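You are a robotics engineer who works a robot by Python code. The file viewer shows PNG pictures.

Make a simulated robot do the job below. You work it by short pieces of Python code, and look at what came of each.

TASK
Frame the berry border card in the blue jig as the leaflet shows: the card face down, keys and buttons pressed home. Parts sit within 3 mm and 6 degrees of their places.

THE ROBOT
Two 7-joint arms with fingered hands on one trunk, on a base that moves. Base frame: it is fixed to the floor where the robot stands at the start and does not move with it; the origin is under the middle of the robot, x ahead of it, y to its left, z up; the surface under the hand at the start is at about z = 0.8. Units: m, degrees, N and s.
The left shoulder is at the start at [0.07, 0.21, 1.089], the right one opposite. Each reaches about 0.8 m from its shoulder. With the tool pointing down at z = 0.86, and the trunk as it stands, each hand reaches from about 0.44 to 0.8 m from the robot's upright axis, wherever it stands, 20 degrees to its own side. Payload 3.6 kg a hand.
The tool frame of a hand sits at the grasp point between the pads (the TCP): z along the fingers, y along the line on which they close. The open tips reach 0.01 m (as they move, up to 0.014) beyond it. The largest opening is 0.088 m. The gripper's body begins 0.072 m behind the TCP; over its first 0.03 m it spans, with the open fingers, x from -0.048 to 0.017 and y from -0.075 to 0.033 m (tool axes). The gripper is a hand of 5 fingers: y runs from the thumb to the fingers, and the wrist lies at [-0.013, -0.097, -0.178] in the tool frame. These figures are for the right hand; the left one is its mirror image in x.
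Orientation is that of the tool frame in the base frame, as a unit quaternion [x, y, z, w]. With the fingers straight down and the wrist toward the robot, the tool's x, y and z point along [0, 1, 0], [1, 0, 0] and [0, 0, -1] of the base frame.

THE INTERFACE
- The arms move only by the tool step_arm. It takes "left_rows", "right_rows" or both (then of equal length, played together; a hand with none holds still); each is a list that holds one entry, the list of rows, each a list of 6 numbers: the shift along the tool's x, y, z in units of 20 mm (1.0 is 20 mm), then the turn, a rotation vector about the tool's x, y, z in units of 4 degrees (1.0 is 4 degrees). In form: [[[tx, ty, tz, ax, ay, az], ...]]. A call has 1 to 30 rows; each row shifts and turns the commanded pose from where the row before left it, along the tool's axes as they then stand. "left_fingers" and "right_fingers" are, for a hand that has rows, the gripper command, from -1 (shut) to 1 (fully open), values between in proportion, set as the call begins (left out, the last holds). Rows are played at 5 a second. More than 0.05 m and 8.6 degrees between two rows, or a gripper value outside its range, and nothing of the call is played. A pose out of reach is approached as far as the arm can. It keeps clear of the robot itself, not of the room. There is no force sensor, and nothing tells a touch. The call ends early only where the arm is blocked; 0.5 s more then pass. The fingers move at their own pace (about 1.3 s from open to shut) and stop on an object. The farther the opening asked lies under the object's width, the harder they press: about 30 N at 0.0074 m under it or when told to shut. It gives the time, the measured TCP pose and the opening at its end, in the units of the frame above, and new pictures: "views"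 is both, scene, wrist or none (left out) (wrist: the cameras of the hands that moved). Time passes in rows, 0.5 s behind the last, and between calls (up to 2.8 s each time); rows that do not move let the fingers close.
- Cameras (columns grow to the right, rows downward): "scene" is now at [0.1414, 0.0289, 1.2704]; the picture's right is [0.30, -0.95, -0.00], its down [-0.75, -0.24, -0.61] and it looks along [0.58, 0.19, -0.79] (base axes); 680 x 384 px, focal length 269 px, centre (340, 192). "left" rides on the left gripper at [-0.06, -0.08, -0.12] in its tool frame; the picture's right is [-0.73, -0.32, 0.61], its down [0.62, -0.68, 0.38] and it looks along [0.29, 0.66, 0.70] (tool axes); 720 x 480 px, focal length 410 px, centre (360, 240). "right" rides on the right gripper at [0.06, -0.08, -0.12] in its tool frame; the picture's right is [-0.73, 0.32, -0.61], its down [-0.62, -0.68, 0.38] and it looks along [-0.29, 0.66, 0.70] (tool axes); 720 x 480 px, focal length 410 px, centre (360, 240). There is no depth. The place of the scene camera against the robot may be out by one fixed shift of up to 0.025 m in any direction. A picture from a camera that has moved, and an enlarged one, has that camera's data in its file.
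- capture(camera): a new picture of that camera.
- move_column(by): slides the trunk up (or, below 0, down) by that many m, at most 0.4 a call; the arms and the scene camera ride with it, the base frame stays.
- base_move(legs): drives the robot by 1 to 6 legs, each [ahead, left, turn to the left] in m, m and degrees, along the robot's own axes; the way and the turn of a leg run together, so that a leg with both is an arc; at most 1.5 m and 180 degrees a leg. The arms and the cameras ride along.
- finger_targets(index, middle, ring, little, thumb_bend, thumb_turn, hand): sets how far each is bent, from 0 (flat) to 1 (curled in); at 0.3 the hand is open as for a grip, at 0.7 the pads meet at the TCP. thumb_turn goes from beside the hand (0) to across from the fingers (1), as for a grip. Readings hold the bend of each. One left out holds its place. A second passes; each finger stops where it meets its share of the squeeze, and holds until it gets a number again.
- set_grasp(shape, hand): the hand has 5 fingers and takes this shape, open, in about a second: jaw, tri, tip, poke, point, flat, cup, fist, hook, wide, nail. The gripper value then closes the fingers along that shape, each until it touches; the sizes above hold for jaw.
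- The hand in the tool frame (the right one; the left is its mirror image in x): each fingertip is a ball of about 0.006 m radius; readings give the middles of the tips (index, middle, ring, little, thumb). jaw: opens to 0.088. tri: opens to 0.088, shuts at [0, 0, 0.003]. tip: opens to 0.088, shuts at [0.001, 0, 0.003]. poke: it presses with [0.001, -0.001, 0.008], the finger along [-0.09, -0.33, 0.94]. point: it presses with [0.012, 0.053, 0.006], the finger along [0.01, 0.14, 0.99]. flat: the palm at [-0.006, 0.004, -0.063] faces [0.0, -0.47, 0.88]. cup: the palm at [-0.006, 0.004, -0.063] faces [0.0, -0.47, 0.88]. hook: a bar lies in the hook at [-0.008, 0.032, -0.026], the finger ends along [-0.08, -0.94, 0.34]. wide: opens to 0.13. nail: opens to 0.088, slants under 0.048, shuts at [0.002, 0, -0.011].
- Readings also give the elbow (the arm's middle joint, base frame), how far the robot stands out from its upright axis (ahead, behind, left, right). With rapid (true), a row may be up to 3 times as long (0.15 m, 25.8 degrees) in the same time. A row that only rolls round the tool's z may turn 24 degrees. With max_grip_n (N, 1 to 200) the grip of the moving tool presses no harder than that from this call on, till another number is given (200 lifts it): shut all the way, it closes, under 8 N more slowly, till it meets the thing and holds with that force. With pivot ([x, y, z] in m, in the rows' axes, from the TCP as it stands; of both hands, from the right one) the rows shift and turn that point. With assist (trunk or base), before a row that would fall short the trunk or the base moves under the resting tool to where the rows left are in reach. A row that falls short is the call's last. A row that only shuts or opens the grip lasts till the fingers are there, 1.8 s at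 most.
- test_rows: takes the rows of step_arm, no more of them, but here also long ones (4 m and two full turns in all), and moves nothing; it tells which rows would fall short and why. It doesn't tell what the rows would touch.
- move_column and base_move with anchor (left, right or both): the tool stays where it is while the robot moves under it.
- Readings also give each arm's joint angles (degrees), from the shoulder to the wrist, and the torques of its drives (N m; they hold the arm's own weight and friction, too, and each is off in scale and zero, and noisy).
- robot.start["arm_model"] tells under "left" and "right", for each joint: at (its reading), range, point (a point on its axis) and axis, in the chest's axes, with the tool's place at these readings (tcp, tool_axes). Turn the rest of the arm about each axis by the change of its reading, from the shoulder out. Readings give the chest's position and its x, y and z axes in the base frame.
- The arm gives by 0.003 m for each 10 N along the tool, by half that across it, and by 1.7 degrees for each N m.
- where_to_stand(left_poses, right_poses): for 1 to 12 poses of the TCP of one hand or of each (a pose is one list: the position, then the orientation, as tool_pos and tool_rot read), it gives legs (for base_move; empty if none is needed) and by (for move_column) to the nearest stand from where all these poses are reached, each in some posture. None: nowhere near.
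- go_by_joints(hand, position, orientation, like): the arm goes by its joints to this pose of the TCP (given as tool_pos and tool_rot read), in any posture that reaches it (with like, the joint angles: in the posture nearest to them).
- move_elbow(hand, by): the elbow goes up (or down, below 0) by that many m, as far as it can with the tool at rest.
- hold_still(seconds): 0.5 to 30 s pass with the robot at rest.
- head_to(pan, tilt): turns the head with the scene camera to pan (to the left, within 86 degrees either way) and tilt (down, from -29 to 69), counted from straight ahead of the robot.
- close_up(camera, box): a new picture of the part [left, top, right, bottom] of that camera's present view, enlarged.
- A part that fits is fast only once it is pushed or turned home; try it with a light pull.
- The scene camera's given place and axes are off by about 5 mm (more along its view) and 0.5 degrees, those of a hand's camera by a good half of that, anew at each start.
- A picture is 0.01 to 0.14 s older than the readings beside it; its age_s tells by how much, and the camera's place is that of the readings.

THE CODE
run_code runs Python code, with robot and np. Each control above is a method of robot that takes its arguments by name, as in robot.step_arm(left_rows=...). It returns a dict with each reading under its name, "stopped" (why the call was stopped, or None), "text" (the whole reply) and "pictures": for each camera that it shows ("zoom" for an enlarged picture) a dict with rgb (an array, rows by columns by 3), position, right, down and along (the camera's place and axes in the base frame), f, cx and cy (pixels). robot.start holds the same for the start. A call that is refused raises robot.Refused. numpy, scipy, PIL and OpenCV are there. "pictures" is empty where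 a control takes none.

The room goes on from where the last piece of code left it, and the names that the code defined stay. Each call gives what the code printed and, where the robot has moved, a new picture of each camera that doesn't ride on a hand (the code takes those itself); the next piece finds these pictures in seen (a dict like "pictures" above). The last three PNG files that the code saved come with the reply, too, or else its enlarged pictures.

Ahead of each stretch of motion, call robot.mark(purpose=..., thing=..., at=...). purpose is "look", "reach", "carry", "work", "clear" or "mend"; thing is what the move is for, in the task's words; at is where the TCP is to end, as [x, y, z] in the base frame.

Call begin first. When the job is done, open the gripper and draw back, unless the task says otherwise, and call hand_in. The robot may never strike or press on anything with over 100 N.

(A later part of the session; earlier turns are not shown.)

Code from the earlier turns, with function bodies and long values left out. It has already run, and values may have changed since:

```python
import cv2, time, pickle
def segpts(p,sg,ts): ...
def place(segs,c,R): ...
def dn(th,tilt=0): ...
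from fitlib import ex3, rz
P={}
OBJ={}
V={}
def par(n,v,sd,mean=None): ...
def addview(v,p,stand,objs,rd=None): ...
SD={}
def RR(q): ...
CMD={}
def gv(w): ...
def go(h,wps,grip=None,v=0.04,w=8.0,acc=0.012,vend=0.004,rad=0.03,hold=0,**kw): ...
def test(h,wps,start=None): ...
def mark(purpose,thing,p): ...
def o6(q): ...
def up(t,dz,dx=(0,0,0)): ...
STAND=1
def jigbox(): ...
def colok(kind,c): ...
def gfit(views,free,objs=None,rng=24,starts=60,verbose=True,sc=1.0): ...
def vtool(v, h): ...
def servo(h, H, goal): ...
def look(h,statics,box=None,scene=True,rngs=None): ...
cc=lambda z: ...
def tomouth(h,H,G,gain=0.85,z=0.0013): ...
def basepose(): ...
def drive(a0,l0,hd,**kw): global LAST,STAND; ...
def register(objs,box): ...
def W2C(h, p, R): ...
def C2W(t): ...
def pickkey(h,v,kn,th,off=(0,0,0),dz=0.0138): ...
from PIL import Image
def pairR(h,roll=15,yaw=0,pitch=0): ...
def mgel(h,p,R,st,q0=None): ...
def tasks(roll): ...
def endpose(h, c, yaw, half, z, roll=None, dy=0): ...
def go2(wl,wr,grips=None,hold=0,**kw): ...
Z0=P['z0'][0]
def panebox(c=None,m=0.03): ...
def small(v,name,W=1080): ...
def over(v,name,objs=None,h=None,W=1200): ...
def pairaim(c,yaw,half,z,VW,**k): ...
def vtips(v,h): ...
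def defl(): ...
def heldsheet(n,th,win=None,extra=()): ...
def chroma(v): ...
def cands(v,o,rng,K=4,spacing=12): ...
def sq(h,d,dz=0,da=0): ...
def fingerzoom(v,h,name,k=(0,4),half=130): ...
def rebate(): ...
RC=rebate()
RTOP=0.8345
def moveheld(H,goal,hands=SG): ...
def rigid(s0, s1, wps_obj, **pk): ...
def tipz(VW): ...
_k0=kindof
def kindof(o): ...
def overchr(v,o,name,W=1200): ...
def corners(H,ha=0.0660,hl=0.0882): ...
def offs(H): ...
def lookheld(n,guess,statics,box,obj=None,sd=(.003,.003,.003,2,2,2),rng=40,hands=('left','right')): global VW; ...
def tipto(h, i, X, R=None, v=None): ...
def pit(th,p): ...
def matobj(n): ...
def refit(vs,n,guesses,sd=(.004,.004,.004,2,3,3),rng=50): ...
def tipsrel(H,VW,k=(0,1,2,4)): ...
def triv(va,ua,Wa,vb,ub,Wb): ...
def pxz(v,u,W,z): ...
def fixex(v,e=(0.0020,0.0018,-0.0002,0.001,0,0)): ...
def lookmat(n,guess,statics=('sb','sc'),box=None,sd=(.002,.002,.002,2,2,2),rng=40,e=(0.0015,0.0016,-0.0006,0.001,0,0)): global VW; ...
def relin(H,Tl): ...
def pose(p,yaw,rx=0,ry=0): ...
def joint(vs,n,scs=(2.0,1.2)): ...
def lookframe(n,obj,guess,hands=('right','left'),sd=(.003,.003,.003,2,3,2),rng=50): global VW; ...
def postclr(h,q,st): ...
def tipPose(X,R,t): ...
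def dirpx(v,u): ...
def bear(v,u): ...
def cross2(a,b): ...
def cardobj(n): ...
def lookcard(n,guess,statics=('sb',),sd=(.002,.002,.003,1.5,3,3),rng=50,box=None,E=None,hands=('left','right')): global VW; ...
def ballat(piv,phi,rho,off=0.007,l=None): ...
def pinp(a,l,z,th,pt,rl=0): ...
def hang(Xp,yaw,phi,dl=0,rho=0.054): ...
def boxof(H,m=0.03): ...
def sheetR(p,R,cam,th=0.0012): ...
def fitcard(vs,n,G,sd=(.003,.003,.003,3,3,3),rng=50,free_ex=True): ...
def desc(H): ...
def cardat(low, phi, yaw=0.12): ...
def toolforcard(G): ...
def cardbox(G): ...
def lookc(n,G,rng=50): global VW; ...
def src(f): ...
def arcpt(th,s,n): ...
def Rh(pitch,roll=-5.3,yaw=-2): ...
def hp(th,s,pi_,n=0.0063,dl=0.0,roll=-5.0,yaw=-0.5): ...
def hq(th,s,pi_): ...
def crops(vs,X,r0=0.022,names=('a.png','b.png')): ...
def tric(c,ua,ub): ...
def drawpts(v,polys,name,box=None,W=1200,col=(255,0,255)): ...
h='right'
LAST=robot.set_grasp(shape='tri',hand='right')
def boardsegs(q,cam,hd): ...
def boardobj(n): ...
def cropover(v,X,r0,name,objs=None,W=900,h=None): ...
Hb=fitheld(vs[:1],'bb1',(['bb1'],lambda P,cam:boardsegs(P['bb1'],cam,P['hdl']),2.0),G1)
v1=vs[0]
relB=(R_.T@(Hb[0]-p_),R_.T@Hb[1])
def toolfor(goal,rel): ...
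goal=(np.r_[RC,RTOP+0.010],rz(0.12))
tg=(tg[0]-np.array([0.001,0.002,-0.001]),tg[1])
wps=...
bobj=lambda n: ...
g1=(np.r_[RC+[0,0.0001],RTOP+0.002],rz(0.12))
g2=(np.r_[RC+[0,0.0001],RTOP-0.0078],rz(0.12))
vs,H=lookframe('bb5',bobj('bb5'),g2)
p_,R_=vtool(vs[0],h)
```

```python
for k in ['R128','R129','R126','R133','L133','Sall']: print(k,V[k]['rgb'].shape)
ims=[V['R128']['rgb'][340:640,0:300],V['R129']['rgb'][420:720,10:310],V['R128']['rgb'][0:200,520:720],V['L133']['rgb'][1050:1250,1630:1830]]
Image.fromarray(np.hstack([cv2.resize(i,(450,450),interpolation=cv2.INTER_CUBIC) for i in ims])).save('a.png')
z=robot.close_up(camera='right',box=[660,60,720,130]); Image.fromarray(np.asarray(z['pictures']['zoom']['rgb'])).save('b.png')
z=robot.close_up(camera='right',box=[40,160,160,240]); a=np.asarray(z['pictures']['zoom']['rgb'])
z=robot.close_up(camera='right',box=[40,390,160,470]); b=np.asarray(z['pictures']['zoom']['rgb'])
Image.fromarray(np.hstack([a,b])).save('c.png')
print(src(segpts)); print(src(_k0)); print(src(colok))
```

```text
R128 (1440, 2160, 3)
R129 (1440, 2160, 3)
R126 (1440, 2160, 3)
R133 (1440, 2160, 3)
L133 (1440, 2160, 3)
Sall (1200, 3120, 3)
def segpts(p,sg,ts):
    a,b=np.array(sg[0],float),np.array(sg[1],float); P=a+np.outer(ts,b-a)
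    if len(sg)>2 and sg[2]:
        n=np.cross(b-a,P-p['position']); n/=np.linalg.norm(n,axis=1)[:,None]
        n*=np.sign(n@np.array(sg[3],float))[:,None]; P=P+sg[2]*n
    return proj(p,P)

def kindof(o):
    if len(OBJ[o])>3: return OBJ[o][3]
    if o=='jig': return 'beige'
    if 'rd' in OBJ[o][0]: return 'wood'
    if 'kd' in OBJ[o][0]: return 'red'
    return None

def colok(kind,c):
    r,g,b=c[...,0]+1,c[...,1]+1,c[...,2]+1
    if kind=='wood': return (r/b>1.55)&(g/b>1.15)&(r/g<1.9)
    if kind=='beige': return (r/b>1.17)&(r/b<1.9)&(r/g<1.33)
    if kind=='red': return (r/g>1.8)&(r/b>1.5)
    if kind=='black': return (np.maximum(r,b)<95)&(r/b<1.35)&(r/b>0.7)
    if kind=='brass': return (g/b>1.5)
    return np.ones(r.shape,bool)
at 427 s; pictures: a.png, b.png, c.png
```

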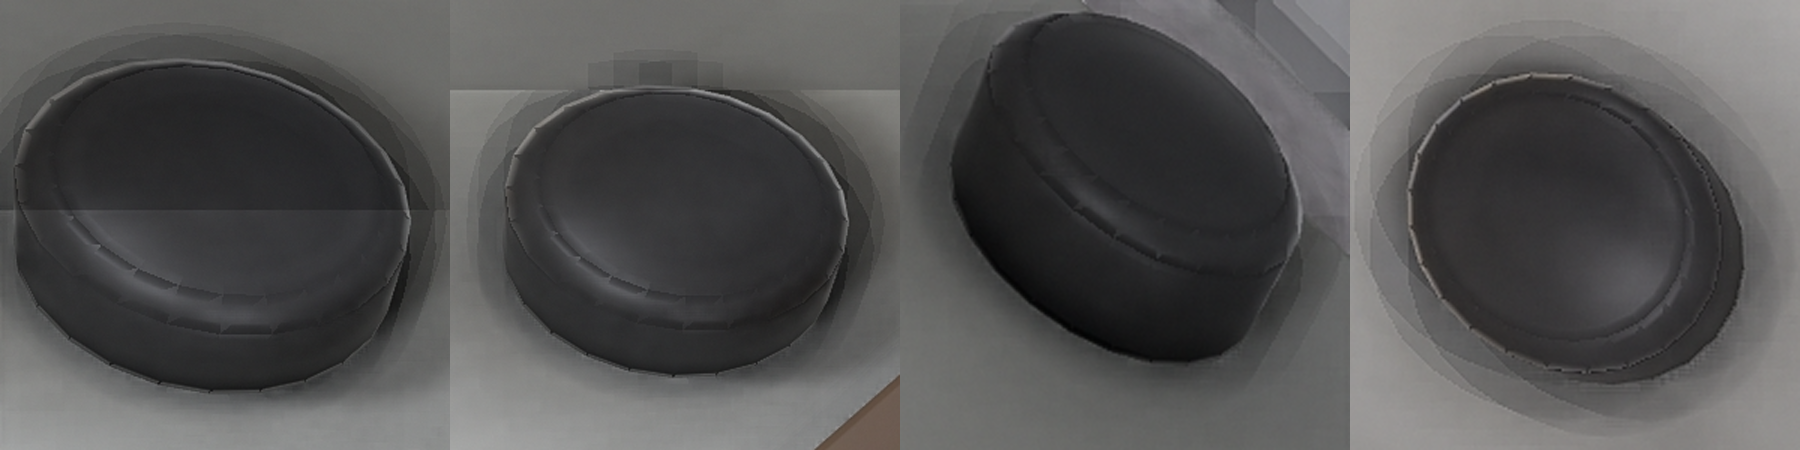

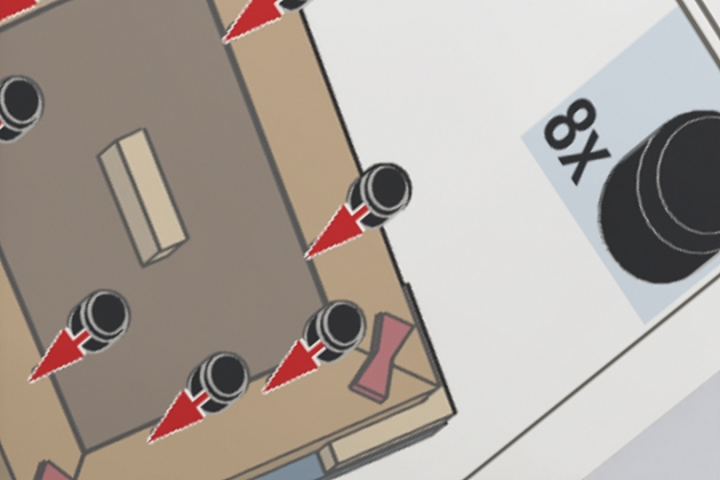

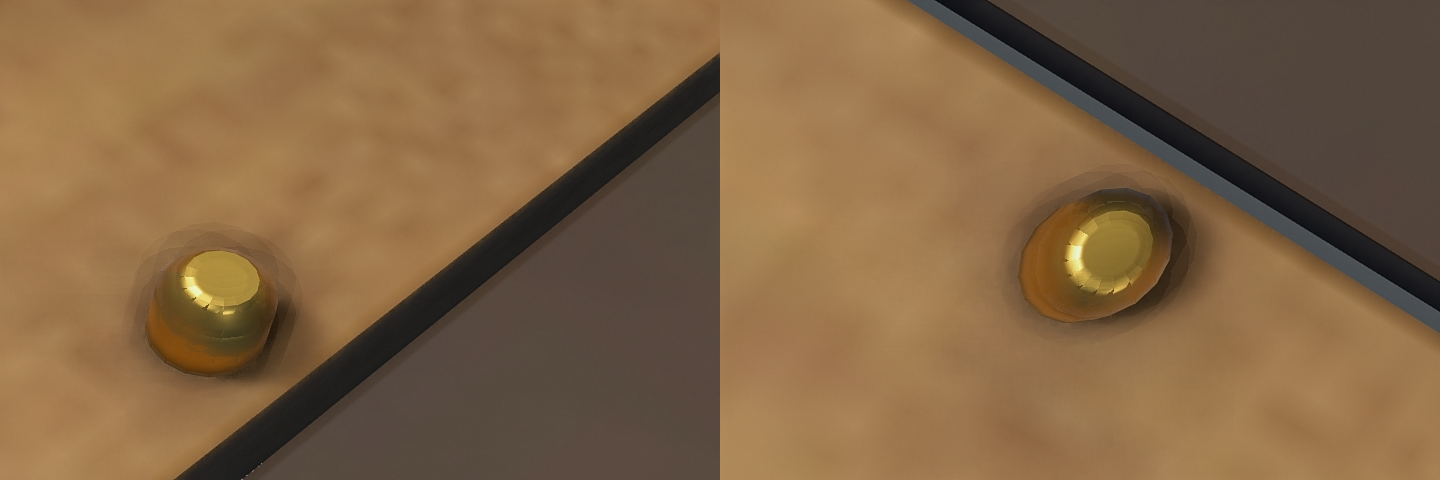

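```python
def lathe(prof,c,N=16):
    # prof: [(r,z)] bottom to top, convex; c: camera in local axes; silhouette segments
    S=[]; a0=np.arctan2(c[1],c[0]); rho=np.hypot(c[0],c[1]); m=len(prof)
    nr=[(0,-1)]+[(prof[i+1][1]-prof[i][1],prof[i][0]-prof[i+1][0]) for i in range(m-1)]+[(0,1)]
    for i,(r,z) in enumerate(prof):
        for k in range(N):
            t=(k+0.5)*2*np.pi/N; dr=rho*np.cos(t)-r; dz=c[2]-z
            f0=nr[i][0]*dr+nr[i][1]*dz>0; f1=nr[i+1][0]*dr+nr[i+1][1]*dz>0
            if f0!=f1:
                u=np.array([np.cos(a0+t),np.sin(a0+t),0]); w=np.array([-u[1],u[0],0]); hl=r*np.pi/N*0.9; rr=r-(hl*0.45)**2/(2*r)
                S.append((rr*u+[0,0,z]-hl*w,rr*u+[0,0,z]+hl*w))
            else: S.append(None)
    w=np.array([-np.sin(a0),np.cos(a0),0])
    for sg in(1,-1): S.append((np.array([0,0,prof[0][1]]),np.array([0,0,prof[1][1]]),prof[0][0],sg*w) if rho>1.5*prof[0][0] else None)
    return S
par('bd',[0.0115,0.011,0.0095,0.013],[0.001,0.0015,0.001,0.0015])   # r, wall height, top r, height
par('std',[0.003,0.0048,0.0018,0.007],[0.0004,0.001,0.0004,0.001])
def prof(d): return [(d[0],0),(d[0],d[1]),(d[2],d[3])]
def lsegs(q,cam,d,N):
    R=RR(q); return place(lathe(prof(d),R.T@(cam-q[:3]),N),q[:3],R)
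def butobj(n): return ([n,'bd'],lambda P,cam:lsegs(P[n],cam,P['bd'],18),3.0,'black')
def studobj(n): return ([n,'std'],lambda P,cam:lsegs(np.r_[P[n],RTOP,0,0,0],cam,P['std'],10),3.0,None)
BP={'b1':(0.39,0.44),'b2':(0.645,0.14),'b3':(0.517,0.055),'b4':(0.683,0.06),'b5':(0.775,0.06),'b6':(0.875,0.068),'b7':(0.53,-0.315),'b8':(0.377,-0.355)}
px={'b1':(68,522),'b2':(585,215),'b3':(711,348),'b4':(685,180),'b5':(685,121),'b6':(667,53),'b7':(1244,337),'b8':(1463,541)}
for n in BP:
    X=pxz('Sall',px[n],1560,Z0+0.0065); print(n,np.round(X,4))
    par(n,[X[0],X[1],Z0,0,0,0],[0.003,0.003,0.0003,0.01,0.01,0.01]); OBJ[n]=butobj(n)
vis={'Sall':list(BP),'R128':['b5','b6'],'R126':['b5','b6'],'L133':['b1','b2','b3','b4'],'L127':['b1','b2','b3','b4']}
keep={v:list(V[v]['objs']) for v in vis}
for v in vis: V[v]['objs']=keep[v]+vis[v]
for n in BP: gfit([v for v in vis if n in vis[v]],[n],[n],24,40,verbose=False)
gfit(list(vis),list(BP)+['bd'],list(BP),10,10); gfit(list(vis),list(BP)+['bd'],list(BP),6,4)
print(P['bd']*1000,SD['bd']*1000)
for n in BP: print(n,P[n][:3].round(4))
Image.fromarray(np.vstack([np.hstack([cropover(v,P[n][:3]+[0,0,0.006],0.02,None,[n],W=400) for v,n in row]) for row in [[('R128','b5'),('R128','b6'),('L133','b1'),('L133','b2')],[('Sall','b1'),('Sall','b3'),('Sall','b7'),('Sall','b8')]]])).save('a.png')
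```

```text
b1 [0.397  0.4463 0.8151]
b2 [0.6496 0.1449 0.8151]
b3 [0.5207 0.0561 0.8151]
b4 [0.6902 0.0622 0.8151]
b5 [0.7674 0.0567 0.8151]
b6 [0.8727 0.0671 0.8151]
b7 [ 0.5295 -0.3163  0.8151]
b8 [ 0.3852 -0.3652  0.8151]
Sall.b1:23/23(0.2) Sall.b2:22/22(0.2) Sall.b3:22/22(0.2) Sall.b4:22/22(0.1) Sall.b5:20/20(0.4) Sall.b6:14/14(0.2) Sall.b7:22/22(0.1) Sall.b8:19/19(0.2) R128.b5:43/49(0.6) R128.b6:35/35(0.5) R126.b5:31/33(0.3) R126.b6:36/37(0.4) L133.b1:38/38(0.4) L133.b2:18/18(0.2) L133.b3:20/20(0.2) L133.b4:13/14(0.2) L127.b1:37/38(0.5) L127.b2:17/18(0.1) L127.b3:20/20(0.1) L127.b4:14/14(0.1)
Sall.b1:23/23(0.1) Sall.b2:22/22(0.2) Sall.b3:22/22(0.2) Sall.b4:22/22(0.1) Sall.b5:20/20(0.5) Sall.b6:14/14(0.1) Sall.b7:22/22(0.1) Sall.b8:18/18(0.2) R128.b5:43/49(0.6) R128.b6:36/36(0.5) R126.b5:31/33(0.3) R126.b6:35/37(0.4) L133.b1:38/38(0.4) L133.b2:18/18(0.2) L133.b3:20/20(0.2) L133.b4:12/14(0.2) L127.b1:37/38(0.5) L127.b2:17/18(0.1) L127.b3:20/20(0.1) L127.b4:14/14(0.1)
[10.7996  8.5938  9.2199 10.7135] [0.0164 0.0832 0.2307 0.197 ]
b1 [0.3981 0.4475 0.8086]
b2 [0.6506 0.1447 0.8088]
b3 [0.5219 0.0556 0.8089]
b4 [0.6914 0.0618 0.8089]
b5 [0.7696 0.0554 0.8082]
b6 [0.8743 0.066  0.8081]
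b7 [ 0.5308 -0.3185  0.8087]
b8 [ 0.386  -0.3696  0.8087]
at 427 s; pictures: a.png
```

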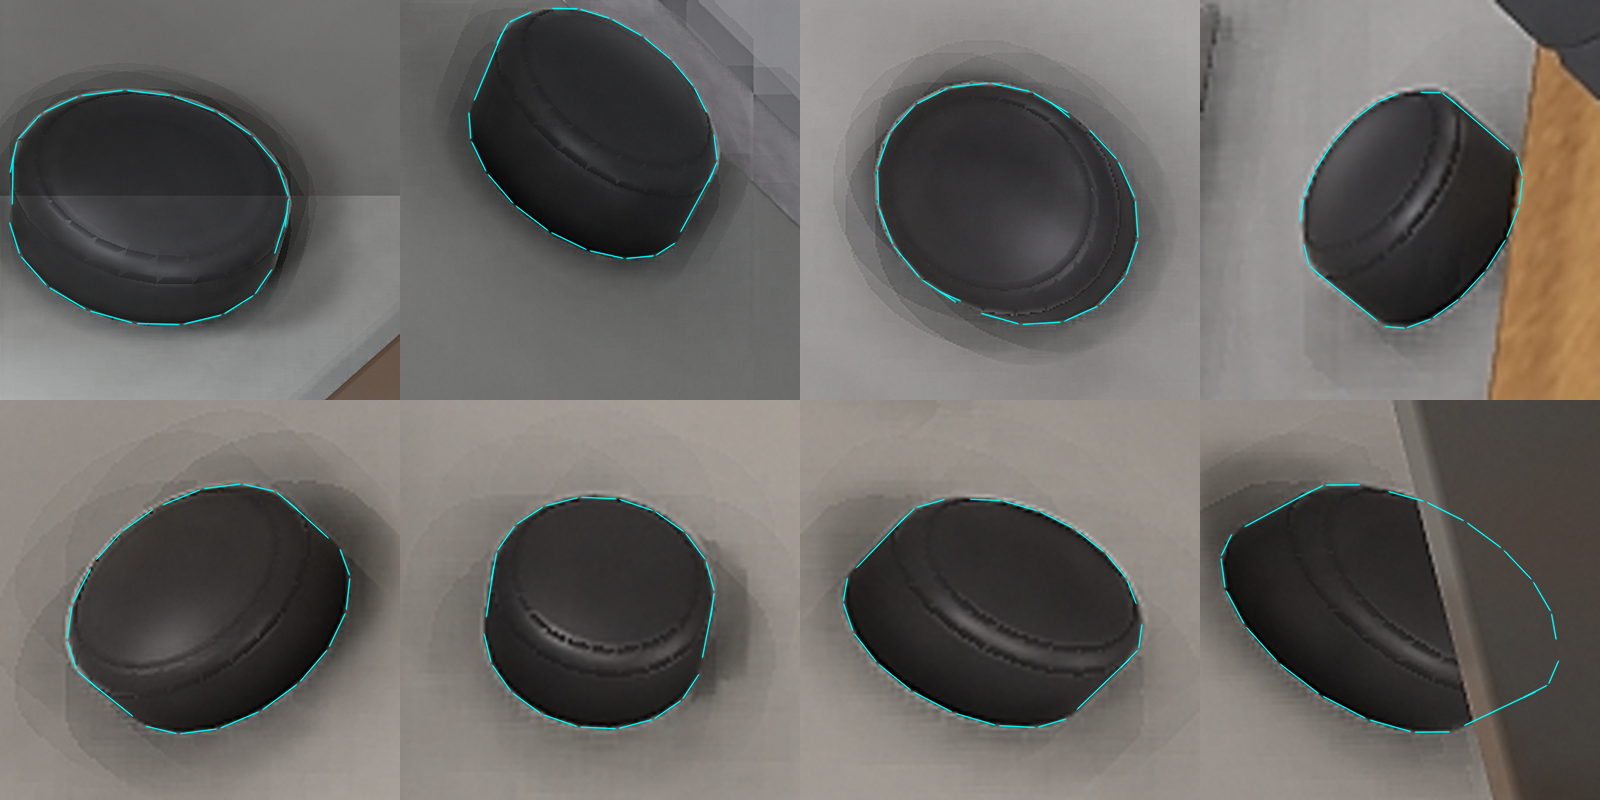

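```python
SN={'sNL':(-72.5,49),'sNR':(-72.5,-49),'sFL':(72.5,49),'sFR':(72.5,-49),'sLN':(-30.5,94.7),'sLF':(30.5,94.7),'sRN':(-30.5,-94.7),'sRF':(30.5,-94.7)}
for n,x in SN.items(): par(n,RC+(rz(0.12)@np.r_[x,0])[:2]/1000,[0.0015,0.0015]); OBJ[n]=studobj(n)
vis={'S127':list(SN),'L127':['sNL','sNR','sLN','sRN','sRF','sFR'],'R133':['sNL','sLN','sLF','sFL','sRN'],'R125':['sNL','sLN','sLF','sFL'],'R124':['sLN','sLF','sNL'],'R122':['sLF','sRF'],'L133':['sNL','sNR','sLN','sRN']}
for v in vis: V[v]['objs']=[o for o in V[v]['objs'] if o not in SN]+vis[v]
for n in SN: gfit([v for v in vis if n in vis[v]],[n],[n],14,40,verbose=False)
gfit(list(vis),list(SN)+['std'],list(SN),6,10)
print(P['std']*1000,SD['std']*1000)
for n in SN: print(n,P[n].round(4),((rz(-0.12)@np.r_[P[n]-RC,0])[:2]*1000).round(2),SD[n]*1000)
rows=[[('S127',n) for n in SN],[('L127',n) for n in vis['L127']]+[('R122','sLF'),('R122','sRF')],[('R133',n) for n in vis['R133']]+[('R125',n) for n in vis['R125'][:3]]]
Image.fromarray(np.vstack([np.hstack([cropover(v,np.r_[P[n],RTOP+0.0035],0.008,None,[n],W=220) for v,n in row]) for row in rows])).save('a.png')
print(P['kd'],P['rd'])
```

```text
S127.sNL:2/2(0.2) S127.sNR:2/2(0.4) S127.sFL:2/2(0.2) S127.sFR:2/2(0.3) S127.sLN:2/2(0.3) S127.sLF:2/2(0.2) S127.sRN:2/2(0.5) S127.sRF:2/2(0.4) L127.sNL:4/4(0.1) L127.sNR:4/4(0.2) L127.sFR:2/2(0.1) L127.sLN:4/4(0.1) L127.sRN:2/2(0.1) L127.sRF:2/2(0.2) R133.sNL:22/22(0.2) R133.sFL:12/12(0.2) R133.sLN:16/18(0.4) R133.sLF:14/14(0.2) R125.sNL:14/14(0.4) R125.sFL:7/7(0.1) R125.sLN:14/14(0.2) R125.sLF:10/10(0.3) R124.sNL:14/14(0.2) R124.sLN:14/14(0.2) R124.sLF:10/10(0.1) R122.sLF:13/14(0.3) R122.sRF:9/9(0.2) L133.sNL:4/4(0.3) L133.sNR:4/4(0.1) L133.sLN:4/4(0.2) L133.sRN:2/2(0.4)
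[2.4553 4.3471 1.6186 5.7721] [0.0128 0.1452 0.1011 0.1421]
sNL [0.4357 0.2842] [-71.75  47.55] [0.0237 0.0201]
sNR [0.4359 0.1882] [-71.68 -48.43] [0.133  0.1608]
sFL [0.579  0.2847] [71.6  47.72] [0.1137 0.0536]
sFR [0.5809 0.1867] [ 73.28 -50.22] [0.3409 0.2538]
sLN [0.4775 0.3307] [-29.79  93.94] [0.0357 0.0231]
sLF [0.5375 0.3308] [30.19 93.96] [0.057  0.0296]
sRN [0.4782 0.1427] [-29.57 -94.05] [0.1855 0.2356]
sRF [0.5383 0.1429] [ 30.53 -94.01] [0.1244 0.1248]
[0.017  0.0078 0.0039 0.0142] [0.0361 0.0422 0.0177 0.0059 0.0312 0.0044 0.0085 0.0174]
at 427 s; pictures: a.png
```

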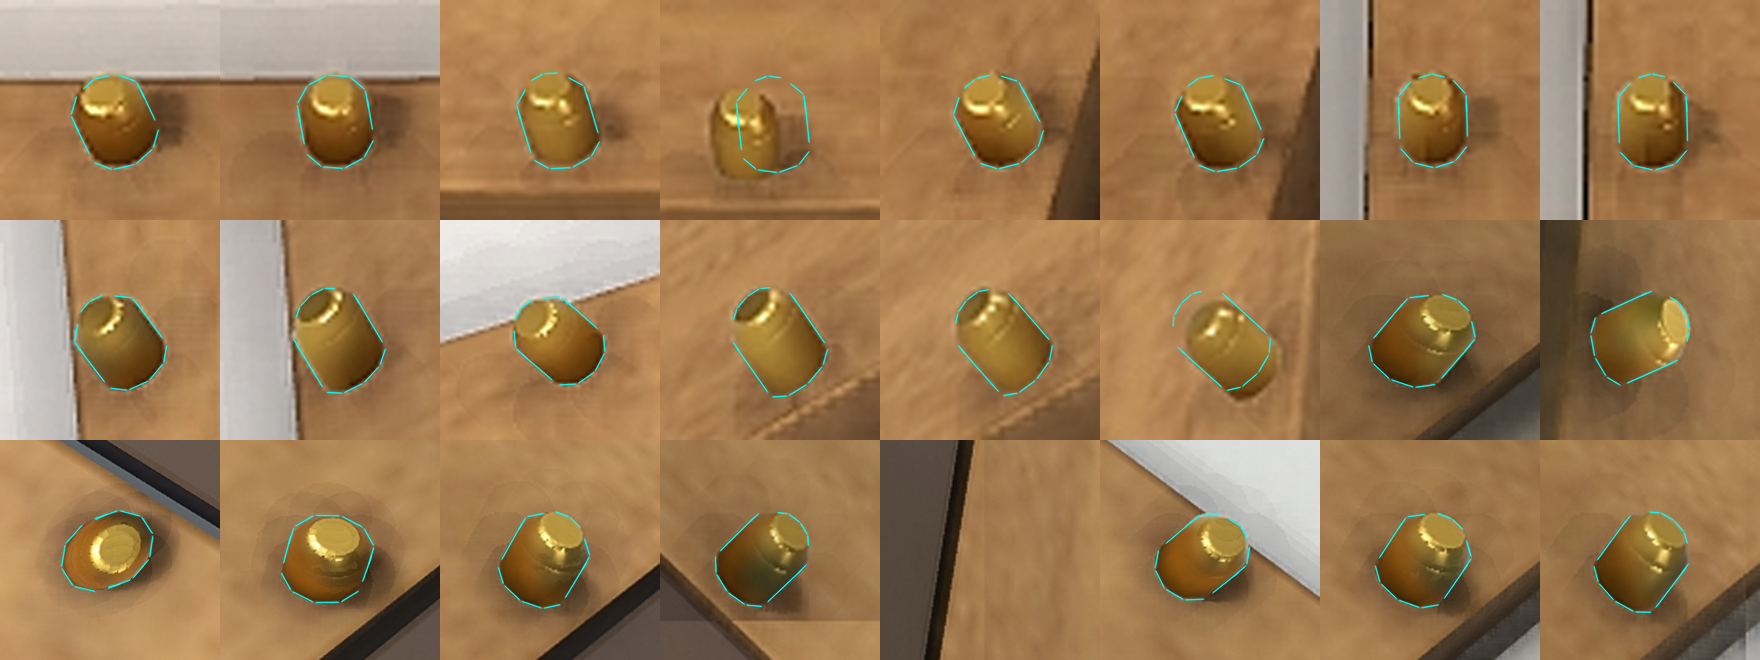

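```python
par('sFR',RC+(rz(0.12)@np.r_[71.7,-48.2,0])[:2]/1000,[0.0005,0.0005]); gfit(['S127','L127'],['sFR'],['sFR'],4,4); print(((rz(-0.12)@np.r_[P['sFR']-RC,0])[:2]*1000).round(2))
print([k for k in P if not k.startswith(('ex_','hk','cd'))])
print([(v,V[v]['stand'],np.round(V[v]['p0'],2).tolist()) for v in list(V)[:40]])
pcs=robot.capture(camera='scene')['pictures']['scene']
Image.fromarray(cv2.resize(V['R126']['rgb'][:800,:1400],(1050,600))).save('a.png')
```

```text
S127.sFR:2/2(0.1) L127.sFR:2/2(0.1)
[ 71.86 -48.31]
['z0', 'rd', 'rl', 'kd', 'rA', 'rB', 'rC', 'rD', 'k1', 'k2', 'k3', 'k4', 'jig', 'jd', 'sd', 'sp', 'thp', 'sm', 'thm', 'sc', 'thc', 'sb', 'thb', 'cal_left', 'cal_right', 'cal_scene', 'shift', 'g0', 'g1', 'rA2', 'f_scene', 'f_left', 'f_right', 'hA', 'hA2', 'hA3', 'hA4', 'hA5', 'pA', 'hB', 'hB2', 'pB', 'hD', 'hD2', 'hD3', 'jig2', 'fA', 'fB', 'fD', 'hC', 'hC2', 'hC3', 'fC', 'tA', 'tB', 'tC', 'tD', 'g2', 'g3', 'hp1', 'gl1', 'gl2', 'gl3', 'gl4', 'gl5', 'gl6', 'gl7', 'gl8', 'gl9', 'g4', 'mt1', 'mt2', 'mt3', 'g5', 'mt4', 'mt5', 'mt6', 'mt7', 'mt8', 'mt9', 'mt10', 'mt11', 'mt12', 'mt13', 'mt14', 'g6', 'g7', 'hdl', 'bb0', 'bb1', 'bb2', 'bb3', 'bb4', 'bb5', 'bd', 'std', 'b1', 'b2', 'b3', 'b4', 'b5', 'b6', 'b7', 'b8', 'sNL', 'sNR', 'sFL', 'sFR', 'sLN', 'sLF', 'sRN', 'sRF']
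[('S0', 0, [0.14, -0.0, 1.27]), ('L0', 0, [0.45, 0.15, 1.24]), ('R0', 0, [0.45, -0.16, 1.21]), ('S1', 0, [0.11, 0.07, 1.28]), ('S2', 1, [0.15, 0.21, 1.27]), ('L1', 1, [0.49, 0.57, 1.0]), ('S3', 1, [0.15, 0.21, 1.27]), ('L2', 1, [0.4, 0.57, 0.97]), ('L11', 1, [0.45, 0.42, 0.97]), ('S11', 1, [0.15, 0.21, 1.27]), ('L12', 1, [0.45, 0.42, 0.96]), ('S12', 1, [0.15, 0.21, 1.27]), ('L13', 1, [0.45, 0.42, 0.96]), ('S13', 1, [0.15, 0.21, 1.27]), ('L14', 1, [0.45, 0.42, 0.96]), ('S14', 1, [0.15, 0.21, 1.27]), ('L15', 1, [0.45, 0.42, 0.95]), ('S15', 1, [0.15, 0.21, 1.27]), ('L16', 1, [0.47, 0.49, 0.97]), ('S16', 1, [0.15, 0.21, 1.27]), ('L17', 1, [0.45, 0.21, 0.96]), ('S17', 1, [0.15, 0.21, 1.27]), ('L18', 1, [0.45, 0.21, 0.96]), ('S18', 1, [0.15, 0.21, 1.27]), ('S19', 1, [0.15, 0.21, 1.27]), ('R19', 1, [0.3, -0.09, 0.98]), ('R20', 1, [0.51, 0.3, 0.98]), ('L20', 1, [0.38, 0.49, 1.04]), ('S20', 1, [0.15, 0.21, 1.27]), ('R21', 1, [0.52, 0.29, 0.97]), ('S21', 1, [0.15, 0.21, 1.27]), ('R22', 1, [0.51, 0.29, 0.96]), ('S22', 1, [0.15, 0.21, 1.27]), ('R23', 1, [0.38, 0.01, 0.98]), ('S23', 1, [0.15, 0.21, 1.27]), ('R24', 1, [0.34, 0.3, 0.98]), ('L24', 1, [0.38, 0.49, 1.04]), ('S24', 1, [0.15, 0.21, 1.27]), ('R25', 1, [0.34, 0.3, 0.96]), ('L25', 1, [0.38, 0.49, 1.04])]
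at 427 s; pictures: a.png
```

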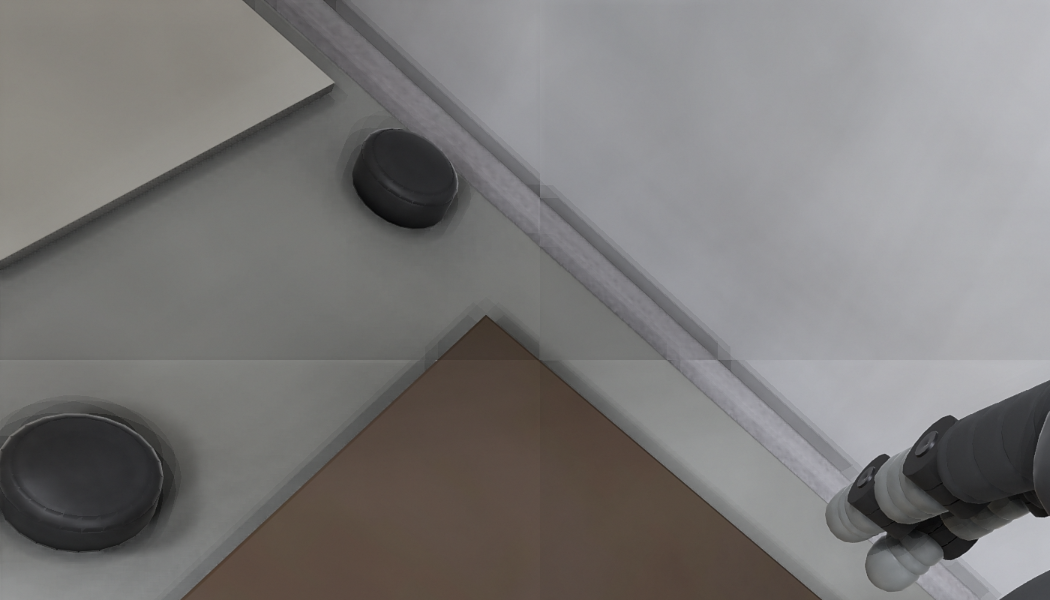

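```python
k=1400/1050
for nm,u,z in [('plate corner bottom',(333,92),Z0),('plate corner top',(335,83),Z0+0.003),('plate edge bottom',(0,270),Z0),('mat far edge',(540,247),Z0),('table far edge',(540,205),Z0-0.004),('mat far',(830,498),Z0)]:
    print(nm,np.round(pxz('R126',(u[0]*k,u[1]*k),2160,z),4))
addview('Snow',dict(robot.capture(camera='scene')['pictures']['scene'],cam='scene'),STAND,[])
print([(v,V[v]['rgb'].shape) for v in ['S0','S1','L0','R0','S2']])
Image.fromarray(cv2.resize(V['R0']['rgb'],(1080,720))).save('a.png'); Image.fromarray(cv2.resize(V['L0']['rgb'],(1080,720))).save('b.png'); Image.fromarray(cv2.resize(V['Snow']['rgb'],(1360,768))).save('c.png')
```

```text
plate corner bottom [0.8842 0.0927 0.8086]
plate corner top [0.884  0.0928 0.8116]
plate edge bottom [0.7945 0.0928 0.8086]
mat far edge [0.892  0.0352 0.8086]
table far edge [0.9088 0.0439 0.8046]
mat far [ 0.8947 -0.0721  0.8086]
[('S0', (1920, 3390, 3)), ('S1', (1770, 1700, 3)), ('L0', (2880, 2160, 3)), ('R0', (2880, 2880, 3)), ('S2', (1152, 2712, 3))]
at 427 s; pictures: a.png, b.png, c.png
```

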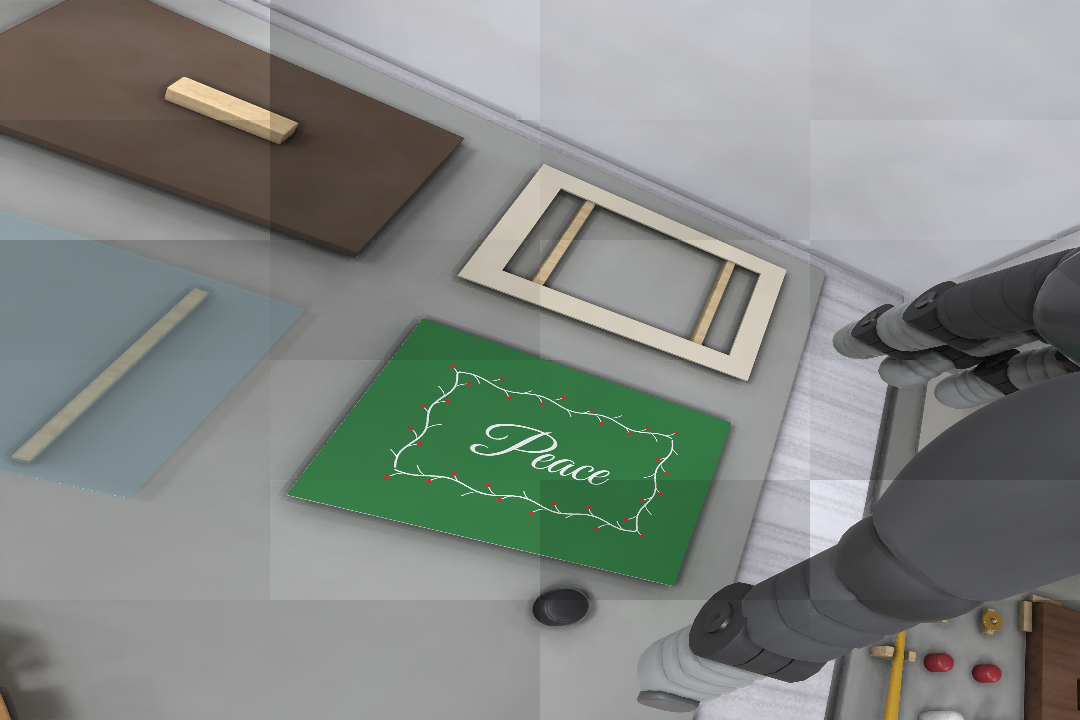

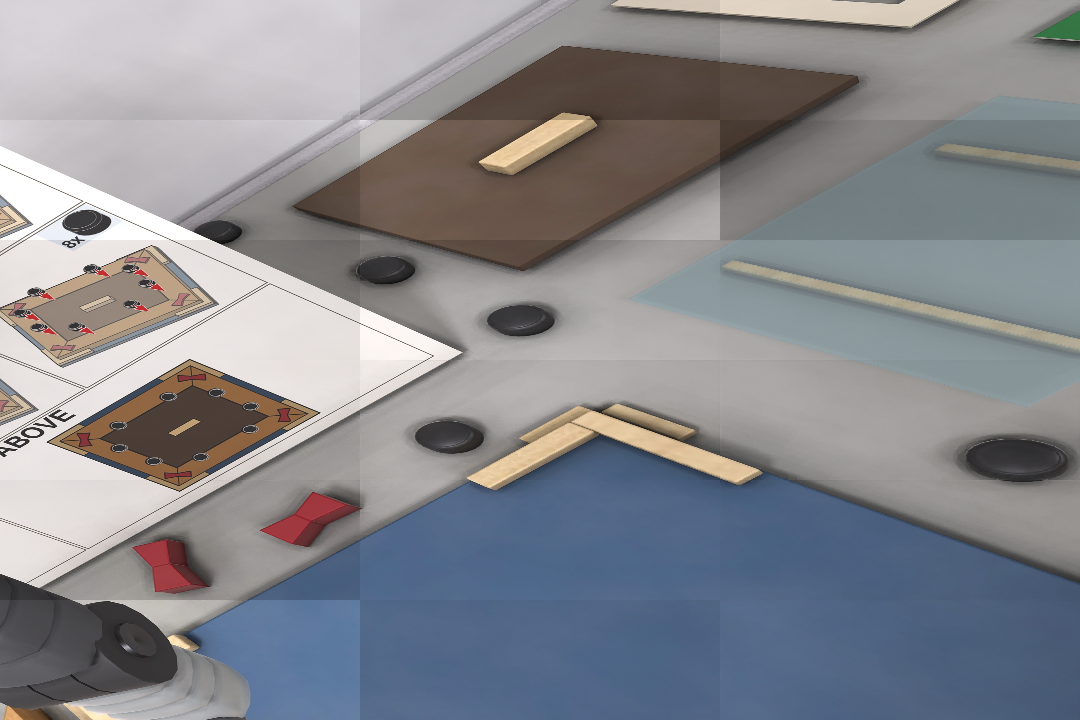

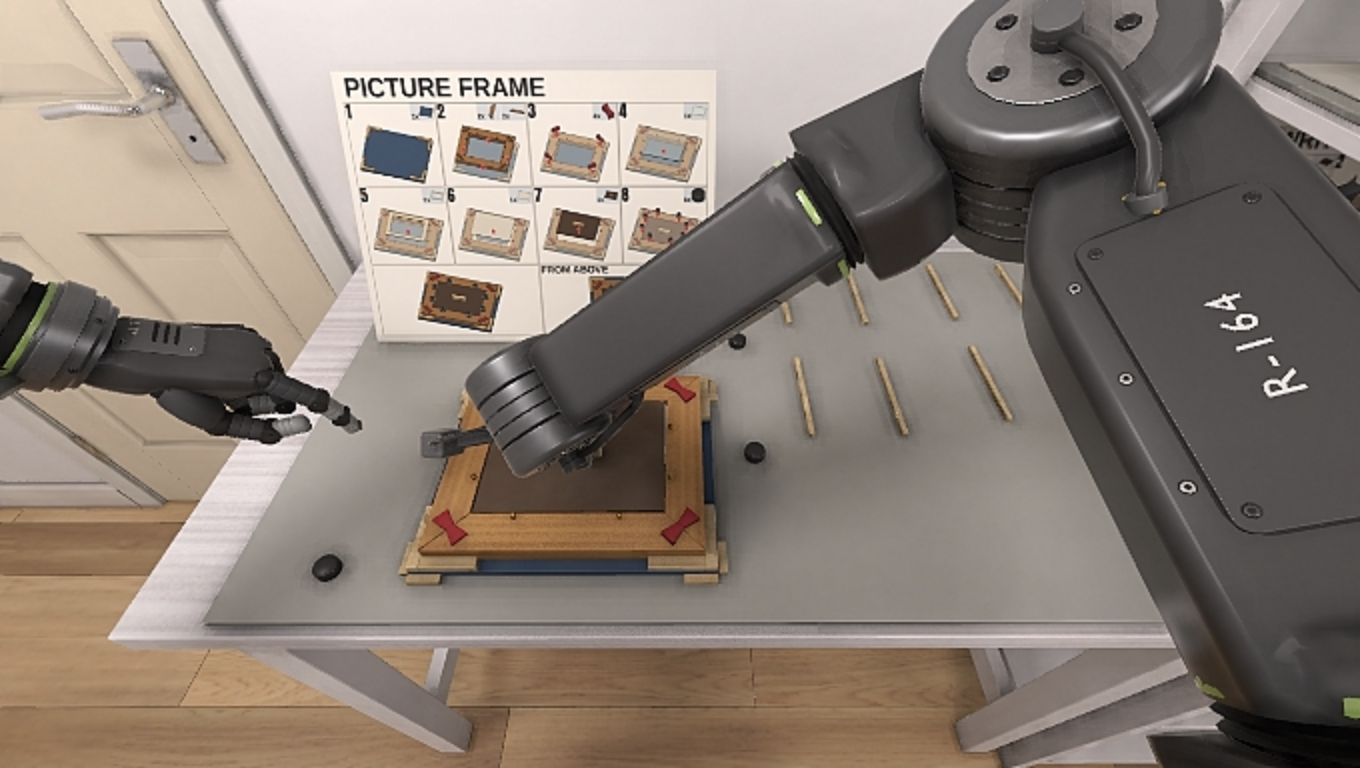

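```python
print(triv('Snow',(716,70),1360,'R122',(985,181),1200))
print(triv('Snow',(716,70),1360,'R123',(1022,156),1200))
for u in [(20,507),(150,503),(215,498)]: print(u,np.round(pxz('Snow',u,1360,0.0),3))
Image.fromarray(cv2.resize(V['S0']['rgb'],(1695,960),interpolation=cv2.INTER_AREA)).save('a.png')
Image.fromarray(cv2.resize(V['L133']['rgb'][:700,:1200],(1200,700),interpolation=cv2.INTER_AREA)).save('b.png')
```

```text
(array([0.8427, 0.0938, 1.0739]), np.float64(4.592150112628941e-05))
(array([0.8428, 0.0935, 1.0736]), np.float64(0.0009658955337076947))
(20, 507) [0.917 1.893 0.   ]
(150, 503) [0.929 1.554 0.   ]
(215, 498) [0.944 1.389 0.   ]
at 427 s; pictures: a.png, b.png
```

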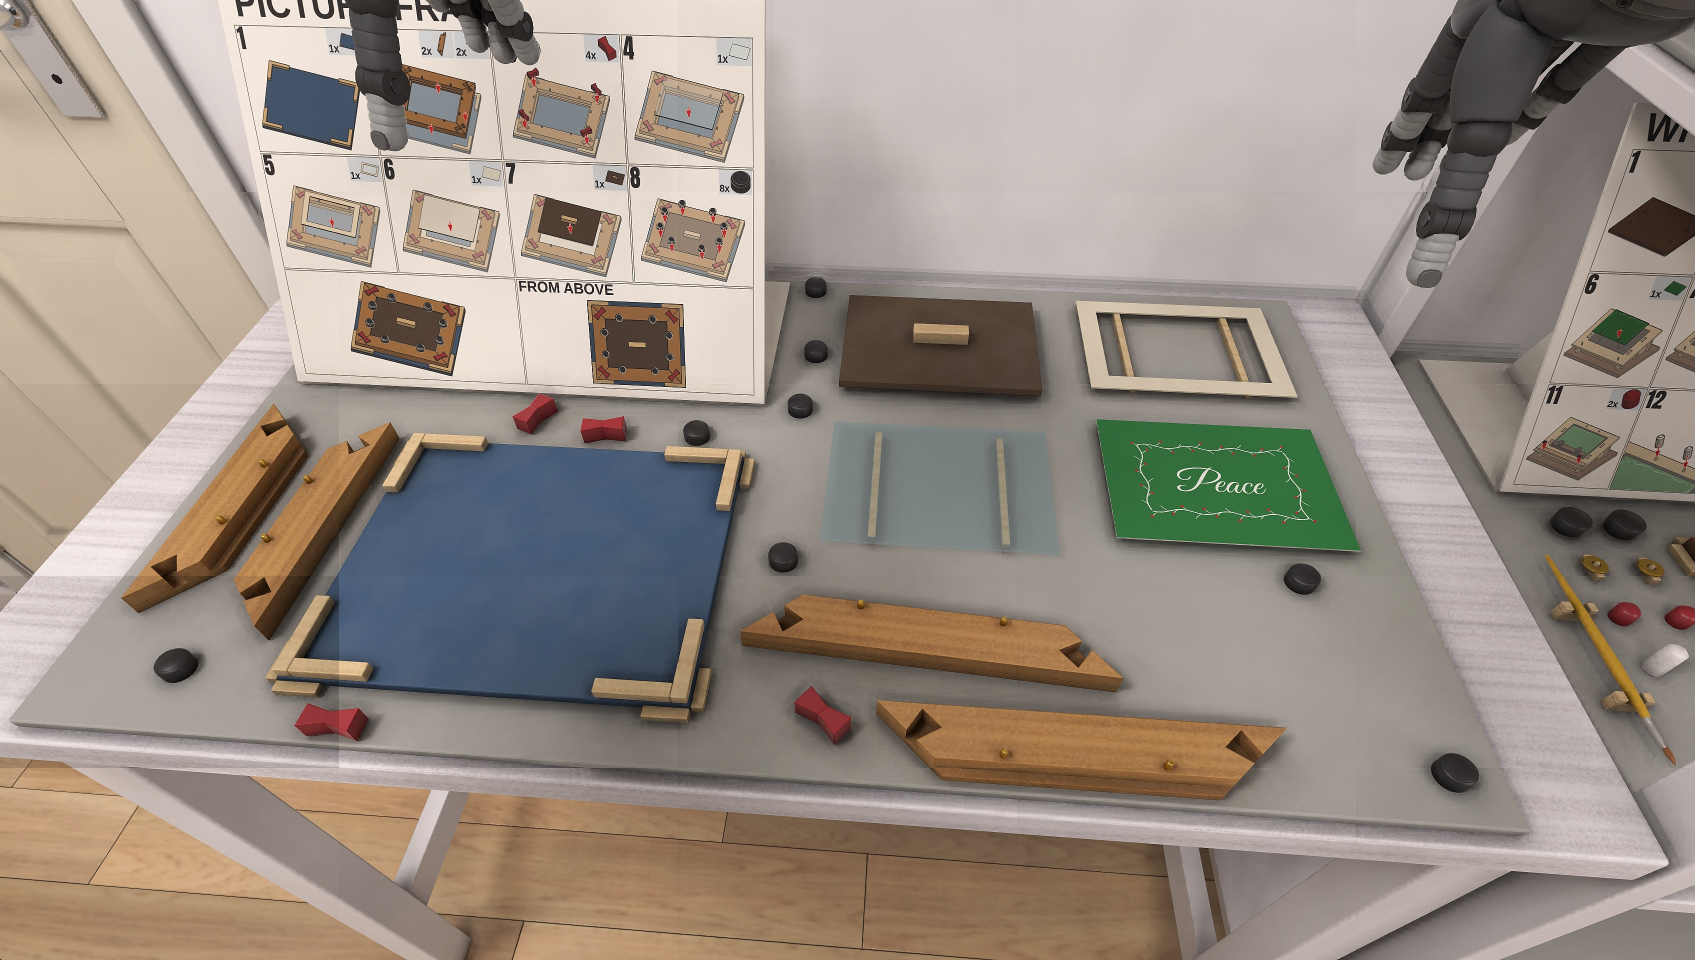

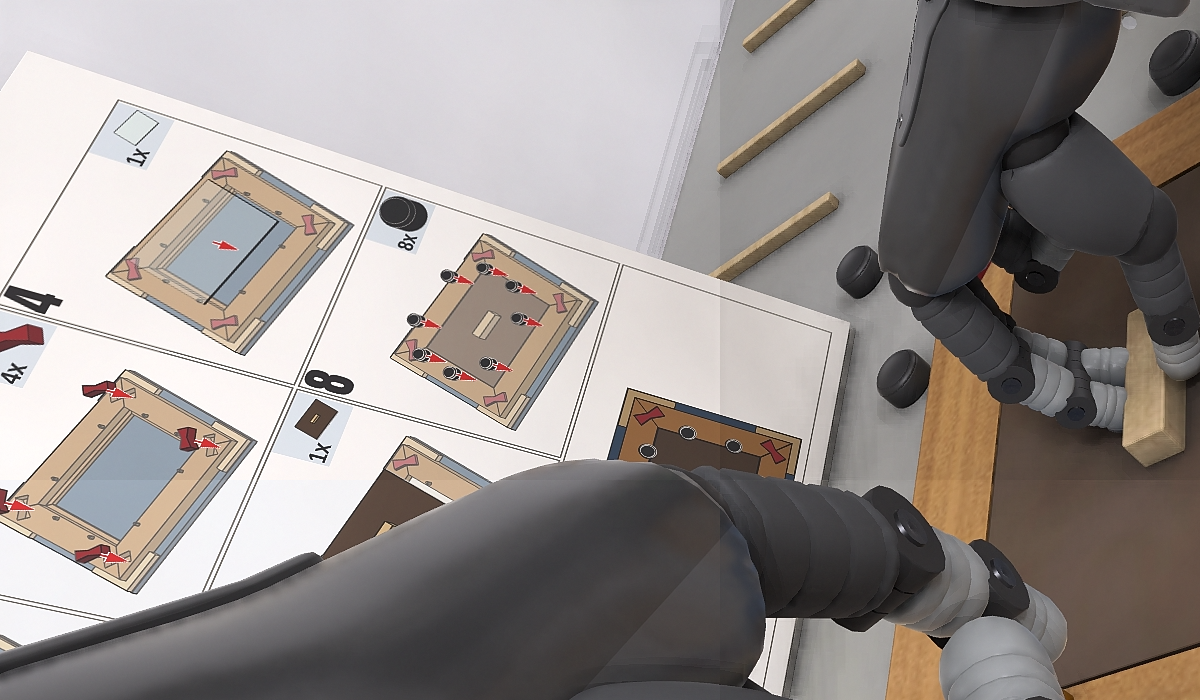

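```python
ST0=(0.0451,0.1363,8.07,0.0)
def tab(h,names,ths,st,z):
    for n in names:
        out=[]
        for th in ths:
            mg,q,el=mgel(h,np.r_[P[n][:2],z],dn(th),st)
            out.append('%4.0f'%mg+('/%2.0f'%(postclr(h,q,st)*100) if h=='right' and n in('b7','b8') else ''))
        print(h,n,' '.join(out))
ths=[-60,-40,-20,0,20,40,60,90]; print(ths)
tab('right',['b2','b3','b4','b5','b6','b7','b8'],ths,ST0,Z0+0.011)
tab('right',list(SN),ths,ST0,RTOP+0.011)
ths=[-120,-90,-60,-40,-20,0,20]; print(ths)
tab('left',['b1','b2','b3'],ths,ST0,Z0+0.011); tab('left',list(SN),ths,ST0,RTOP+0.011)
print(LAST['stands out'],LAST['robot x, y, heading'])
```

```text
[-60, -40, -20, 0, 20, 40, 60, 90]
right b2    0    6   12   19   29   28  -22 -102
right b3    6    7    6    8   16   20    6  -75
right b4    2    8   15   23   35    5  -55 -146
right b5   -3   11   21   31   17  -37 -108 -161
right b6  -31  -25  -21  -20  -38  -80 -118 -166
right b7    3/10   18/10   33/ 9   16/ 7  -44/ 5 -100/ 2 -143/-0 -218/-4
right b8   15/12   16/11   20/ 8  -16/ 5  -70/ 0 -105/-3 -141/-6 -220/-6
right sNL   -9    1    6   12   16   21   29    1
right sNR    4    8   11   13   13   12   15  -11
right sFL  -13    0    7   14   22   32   18  -61
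right sFR    0    6   10   15   21   32   12  -66
right sLN  -28  -10    2   10   17   24   32  -18
right sLF  -31   -8    5   12   20   28   30  -45
right sRN    6    9   11   11   13   15   19  -40
right sRF    4    8   10   12   17   27   18  -59
[-120, -90, -60, -40, -20, 0, 20]
left b1    2   16   23   16    9    4    2
left b2  -19    1   28   30   25   17   10
left b3    9   25   29   24   17   11    6
left sNL   11   23   18   12    7    6    4
left sNR   15   26   20   15   13    9    8
left sFL   -4   13   27   29   24   16   10
left sFR   -1   17   29   28   22   15   10
left sLN    5   18   29   22   16   11    5
left sLF    0   14   28   30   24   15    8
left sRN   13   25   28   23   16   11    9
left sRF    6   22   29   26   19   13    9
[0.516, 0.267, 0.571, 0.288] [0.0111, 0.1436, 21.1]
at 427 s; pictures: none, as the robot has not moved
```

```python
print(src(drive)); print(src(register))
res=[]
for a0 in [0.10,0.13,0.16]:
  for l0 in [0.14,0.08,0.02]:
    for hd in [8,20,32,44]:
      st=(a0,l0,hd,0.0)
      m=[mgel('right',np.r_[P['b6'][:2],Z0+0.011],dn(th),st)[0] for th in (42,90)]
      s=[max(mgel('right',np.r_[P[n],RTOP+0.011],dn(th),st)[0] for th in (20,45,70)) for n in ('sFR','sRF')]
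      print(st,np.round(m),np.round(s))
```

```text
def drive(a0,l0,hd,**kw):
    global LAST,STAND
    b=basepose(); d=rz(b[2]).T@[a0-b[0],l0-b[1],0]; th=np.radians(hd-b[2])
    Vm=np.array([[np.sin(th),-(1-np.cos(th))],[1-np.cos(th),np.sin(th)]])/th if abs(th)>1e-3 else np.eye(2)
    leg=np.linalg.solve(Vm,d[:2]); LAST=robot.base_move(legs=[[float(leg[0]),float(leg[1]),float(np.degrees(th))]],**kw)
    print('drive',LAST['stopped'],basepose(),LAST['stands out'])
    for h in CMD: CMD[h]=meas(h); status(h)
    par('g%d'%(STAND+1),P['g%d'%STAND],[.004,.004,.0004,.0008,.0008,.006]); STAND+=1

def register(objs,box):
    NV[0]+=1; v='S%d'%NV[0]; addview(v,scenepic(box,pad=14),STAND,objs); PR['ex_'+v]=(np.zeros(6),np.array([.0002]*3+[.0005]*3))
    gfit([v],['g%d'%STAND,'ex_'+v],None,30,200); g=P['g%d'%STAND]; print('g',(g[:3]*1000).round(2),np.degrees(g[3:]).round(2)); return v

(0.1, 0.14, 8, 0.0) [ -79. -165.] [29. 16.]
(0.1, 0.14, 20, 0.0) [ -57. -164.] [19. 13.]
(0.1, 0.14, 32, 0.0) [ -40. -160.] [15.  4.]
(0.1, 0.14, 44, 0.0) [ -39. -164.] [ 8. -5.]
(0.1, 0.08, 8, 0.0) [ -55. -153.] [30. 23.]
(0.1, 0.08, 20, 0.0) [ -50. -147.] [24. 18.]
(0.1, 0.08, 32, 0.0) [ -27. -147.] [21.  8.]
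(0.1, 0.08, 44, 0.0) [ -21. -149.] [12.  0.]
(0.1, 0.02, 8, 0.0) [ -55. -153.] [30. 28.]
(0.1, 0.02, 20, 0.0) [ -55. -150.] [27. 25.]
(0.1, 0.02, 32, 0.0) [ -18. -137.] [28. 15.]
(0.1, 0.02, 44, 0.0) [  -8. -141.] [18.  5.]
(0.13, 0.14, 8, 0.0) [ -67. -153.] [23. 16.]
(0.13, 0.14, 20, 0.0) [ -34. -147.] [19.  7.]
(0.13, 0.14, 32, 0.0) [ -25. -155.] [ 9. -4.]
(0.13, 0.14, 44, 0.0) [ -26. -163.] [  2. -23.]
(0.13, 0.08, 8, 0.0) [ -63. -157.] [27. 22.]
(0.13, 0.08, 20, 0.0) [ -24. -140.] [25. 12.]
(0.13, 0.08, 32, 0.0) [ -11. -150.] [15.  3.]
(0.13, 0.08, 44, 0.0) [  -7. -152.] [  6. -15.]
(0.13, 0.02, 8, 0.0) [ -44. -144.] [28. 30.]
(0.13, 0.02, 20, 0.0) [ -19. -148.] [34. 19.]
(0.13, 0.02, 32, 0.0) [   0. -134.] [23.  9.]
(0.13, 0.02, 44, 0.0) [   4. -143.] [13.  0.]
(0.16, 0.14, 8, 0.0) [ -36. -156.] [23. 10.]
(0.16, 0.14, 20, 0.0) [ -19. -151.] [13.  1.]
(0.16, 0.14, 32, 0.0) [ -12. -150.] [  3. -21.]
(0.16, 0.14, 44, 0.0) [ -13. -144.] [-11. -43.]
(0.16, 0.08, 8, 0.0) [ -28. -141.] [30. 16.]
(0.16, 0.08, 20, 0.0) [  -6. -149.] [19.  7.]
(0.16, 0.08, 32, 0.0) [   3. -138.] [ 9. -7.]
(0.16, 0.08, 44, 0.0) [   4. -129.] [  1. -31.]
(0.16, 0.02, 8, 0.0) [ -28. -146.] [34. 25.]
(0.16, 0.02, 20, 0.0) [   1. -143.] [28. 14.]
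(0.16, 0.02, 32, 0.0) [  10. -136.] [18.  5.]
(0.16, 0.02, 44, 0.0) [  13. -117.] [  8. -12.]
at 427 s; pictures: none, as the robot has not moved
```

```python
def topwrap(o):
    deps,f=OBJ[o][0],OBJ[o][1]
    def g(P,cam):
        out=[]
        for s in f(P,cam):
            if s is not None:
                m=(np.array(s[0])+s[1])/2; d=abs(m[:2]-RC); L=np.linalg.norm(np.array(s[0])-s[1])
                if (d[0]<0.072 and d[1]<0.094 and m[2]<RTOP-0.002) or L<0.025: s=None
            out.append(s)
        return out
    return (deps,g,2.0,'wood')
for o in 'ABCD': OBJ['w'+o]=topwrap('f'+o)
FREE=list(SN); PLACED=[]
def statics(skip=()): return ['jig2','wA','wB','wC','wD']+[s for s in FREE if s not in skip]+[b for b in PLACED if b not in skip]
h='right'; GW=0.036
def bpose(b,th,dz=0): return np.r_[P[b][:2],Z0+0.0105+dz],dn(th)
mark('clear','backboard',CMD[h][0]+[0,0,0.025])
go(h,[up(CMD[h],0.001)],grip=gv(GW),v=0.002,hold=1,max_grip_n=7)
tg=bpose('b3',20,0.016); mark('reach','button',bpose('b3',20)[0])
go(h,[up(CMD[h],0.024),(np.r_[tg[0][:2]+[0,0.02],RTOP+0.036],dn(18)),tg],v=0.035,rad=0.03)
vs=look(['right'],statics()+['b3'],box=jigbox()+[[0.5,0.02,0.81],[0.56,0.02,0.85]])
over(vs[0],'a.png',h='right'); over(vs[1],'b.png')
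print(vtool(vs[0],h)[0],CMD[h][0]); tipsrel(o6(P['b3']),{'right':vs[0]},(0,1,4))
```

```text
right t 428.1 pos [0.5078 0.2363 0.8457] yaw 2.53 err mm [ 0.6  0.1 -0.3] deg [-0.22  0.26 -0.1 ] w 0.0219 q [110.0, 6.2, -121.8, 110.2, -118.9, 69.8, -60.8] stopped None
right t 430.7 pos [0.5205 0.0541 0.8369] yaw 20.03 err mm [-1.4 -1.5  1.8] deg [0.08 0.09 0.03] w 0.0345 q [105.8, 51.2, -124.5, 129.4, -137.3, 56.4, -95.2] stopped None
R134 n 219 ex [ 1.6  2.7 -0.5] [-0.03  0.17  0.05]
S134 n 429 ex [-0.3 -0.  -0.1] [-0.   -0.05  0.04]
[0.5209 0.0557 0.8357] [0.5219 0.0556 0.8351]
right [[19.1, 15.5, 23.4], [24.0, 1.4, 22.8], [-24.9, -8.4, 23.6]] z [23.7 23.1 23.8]
at 431 s; pictures: scene, a.png, b.png
```

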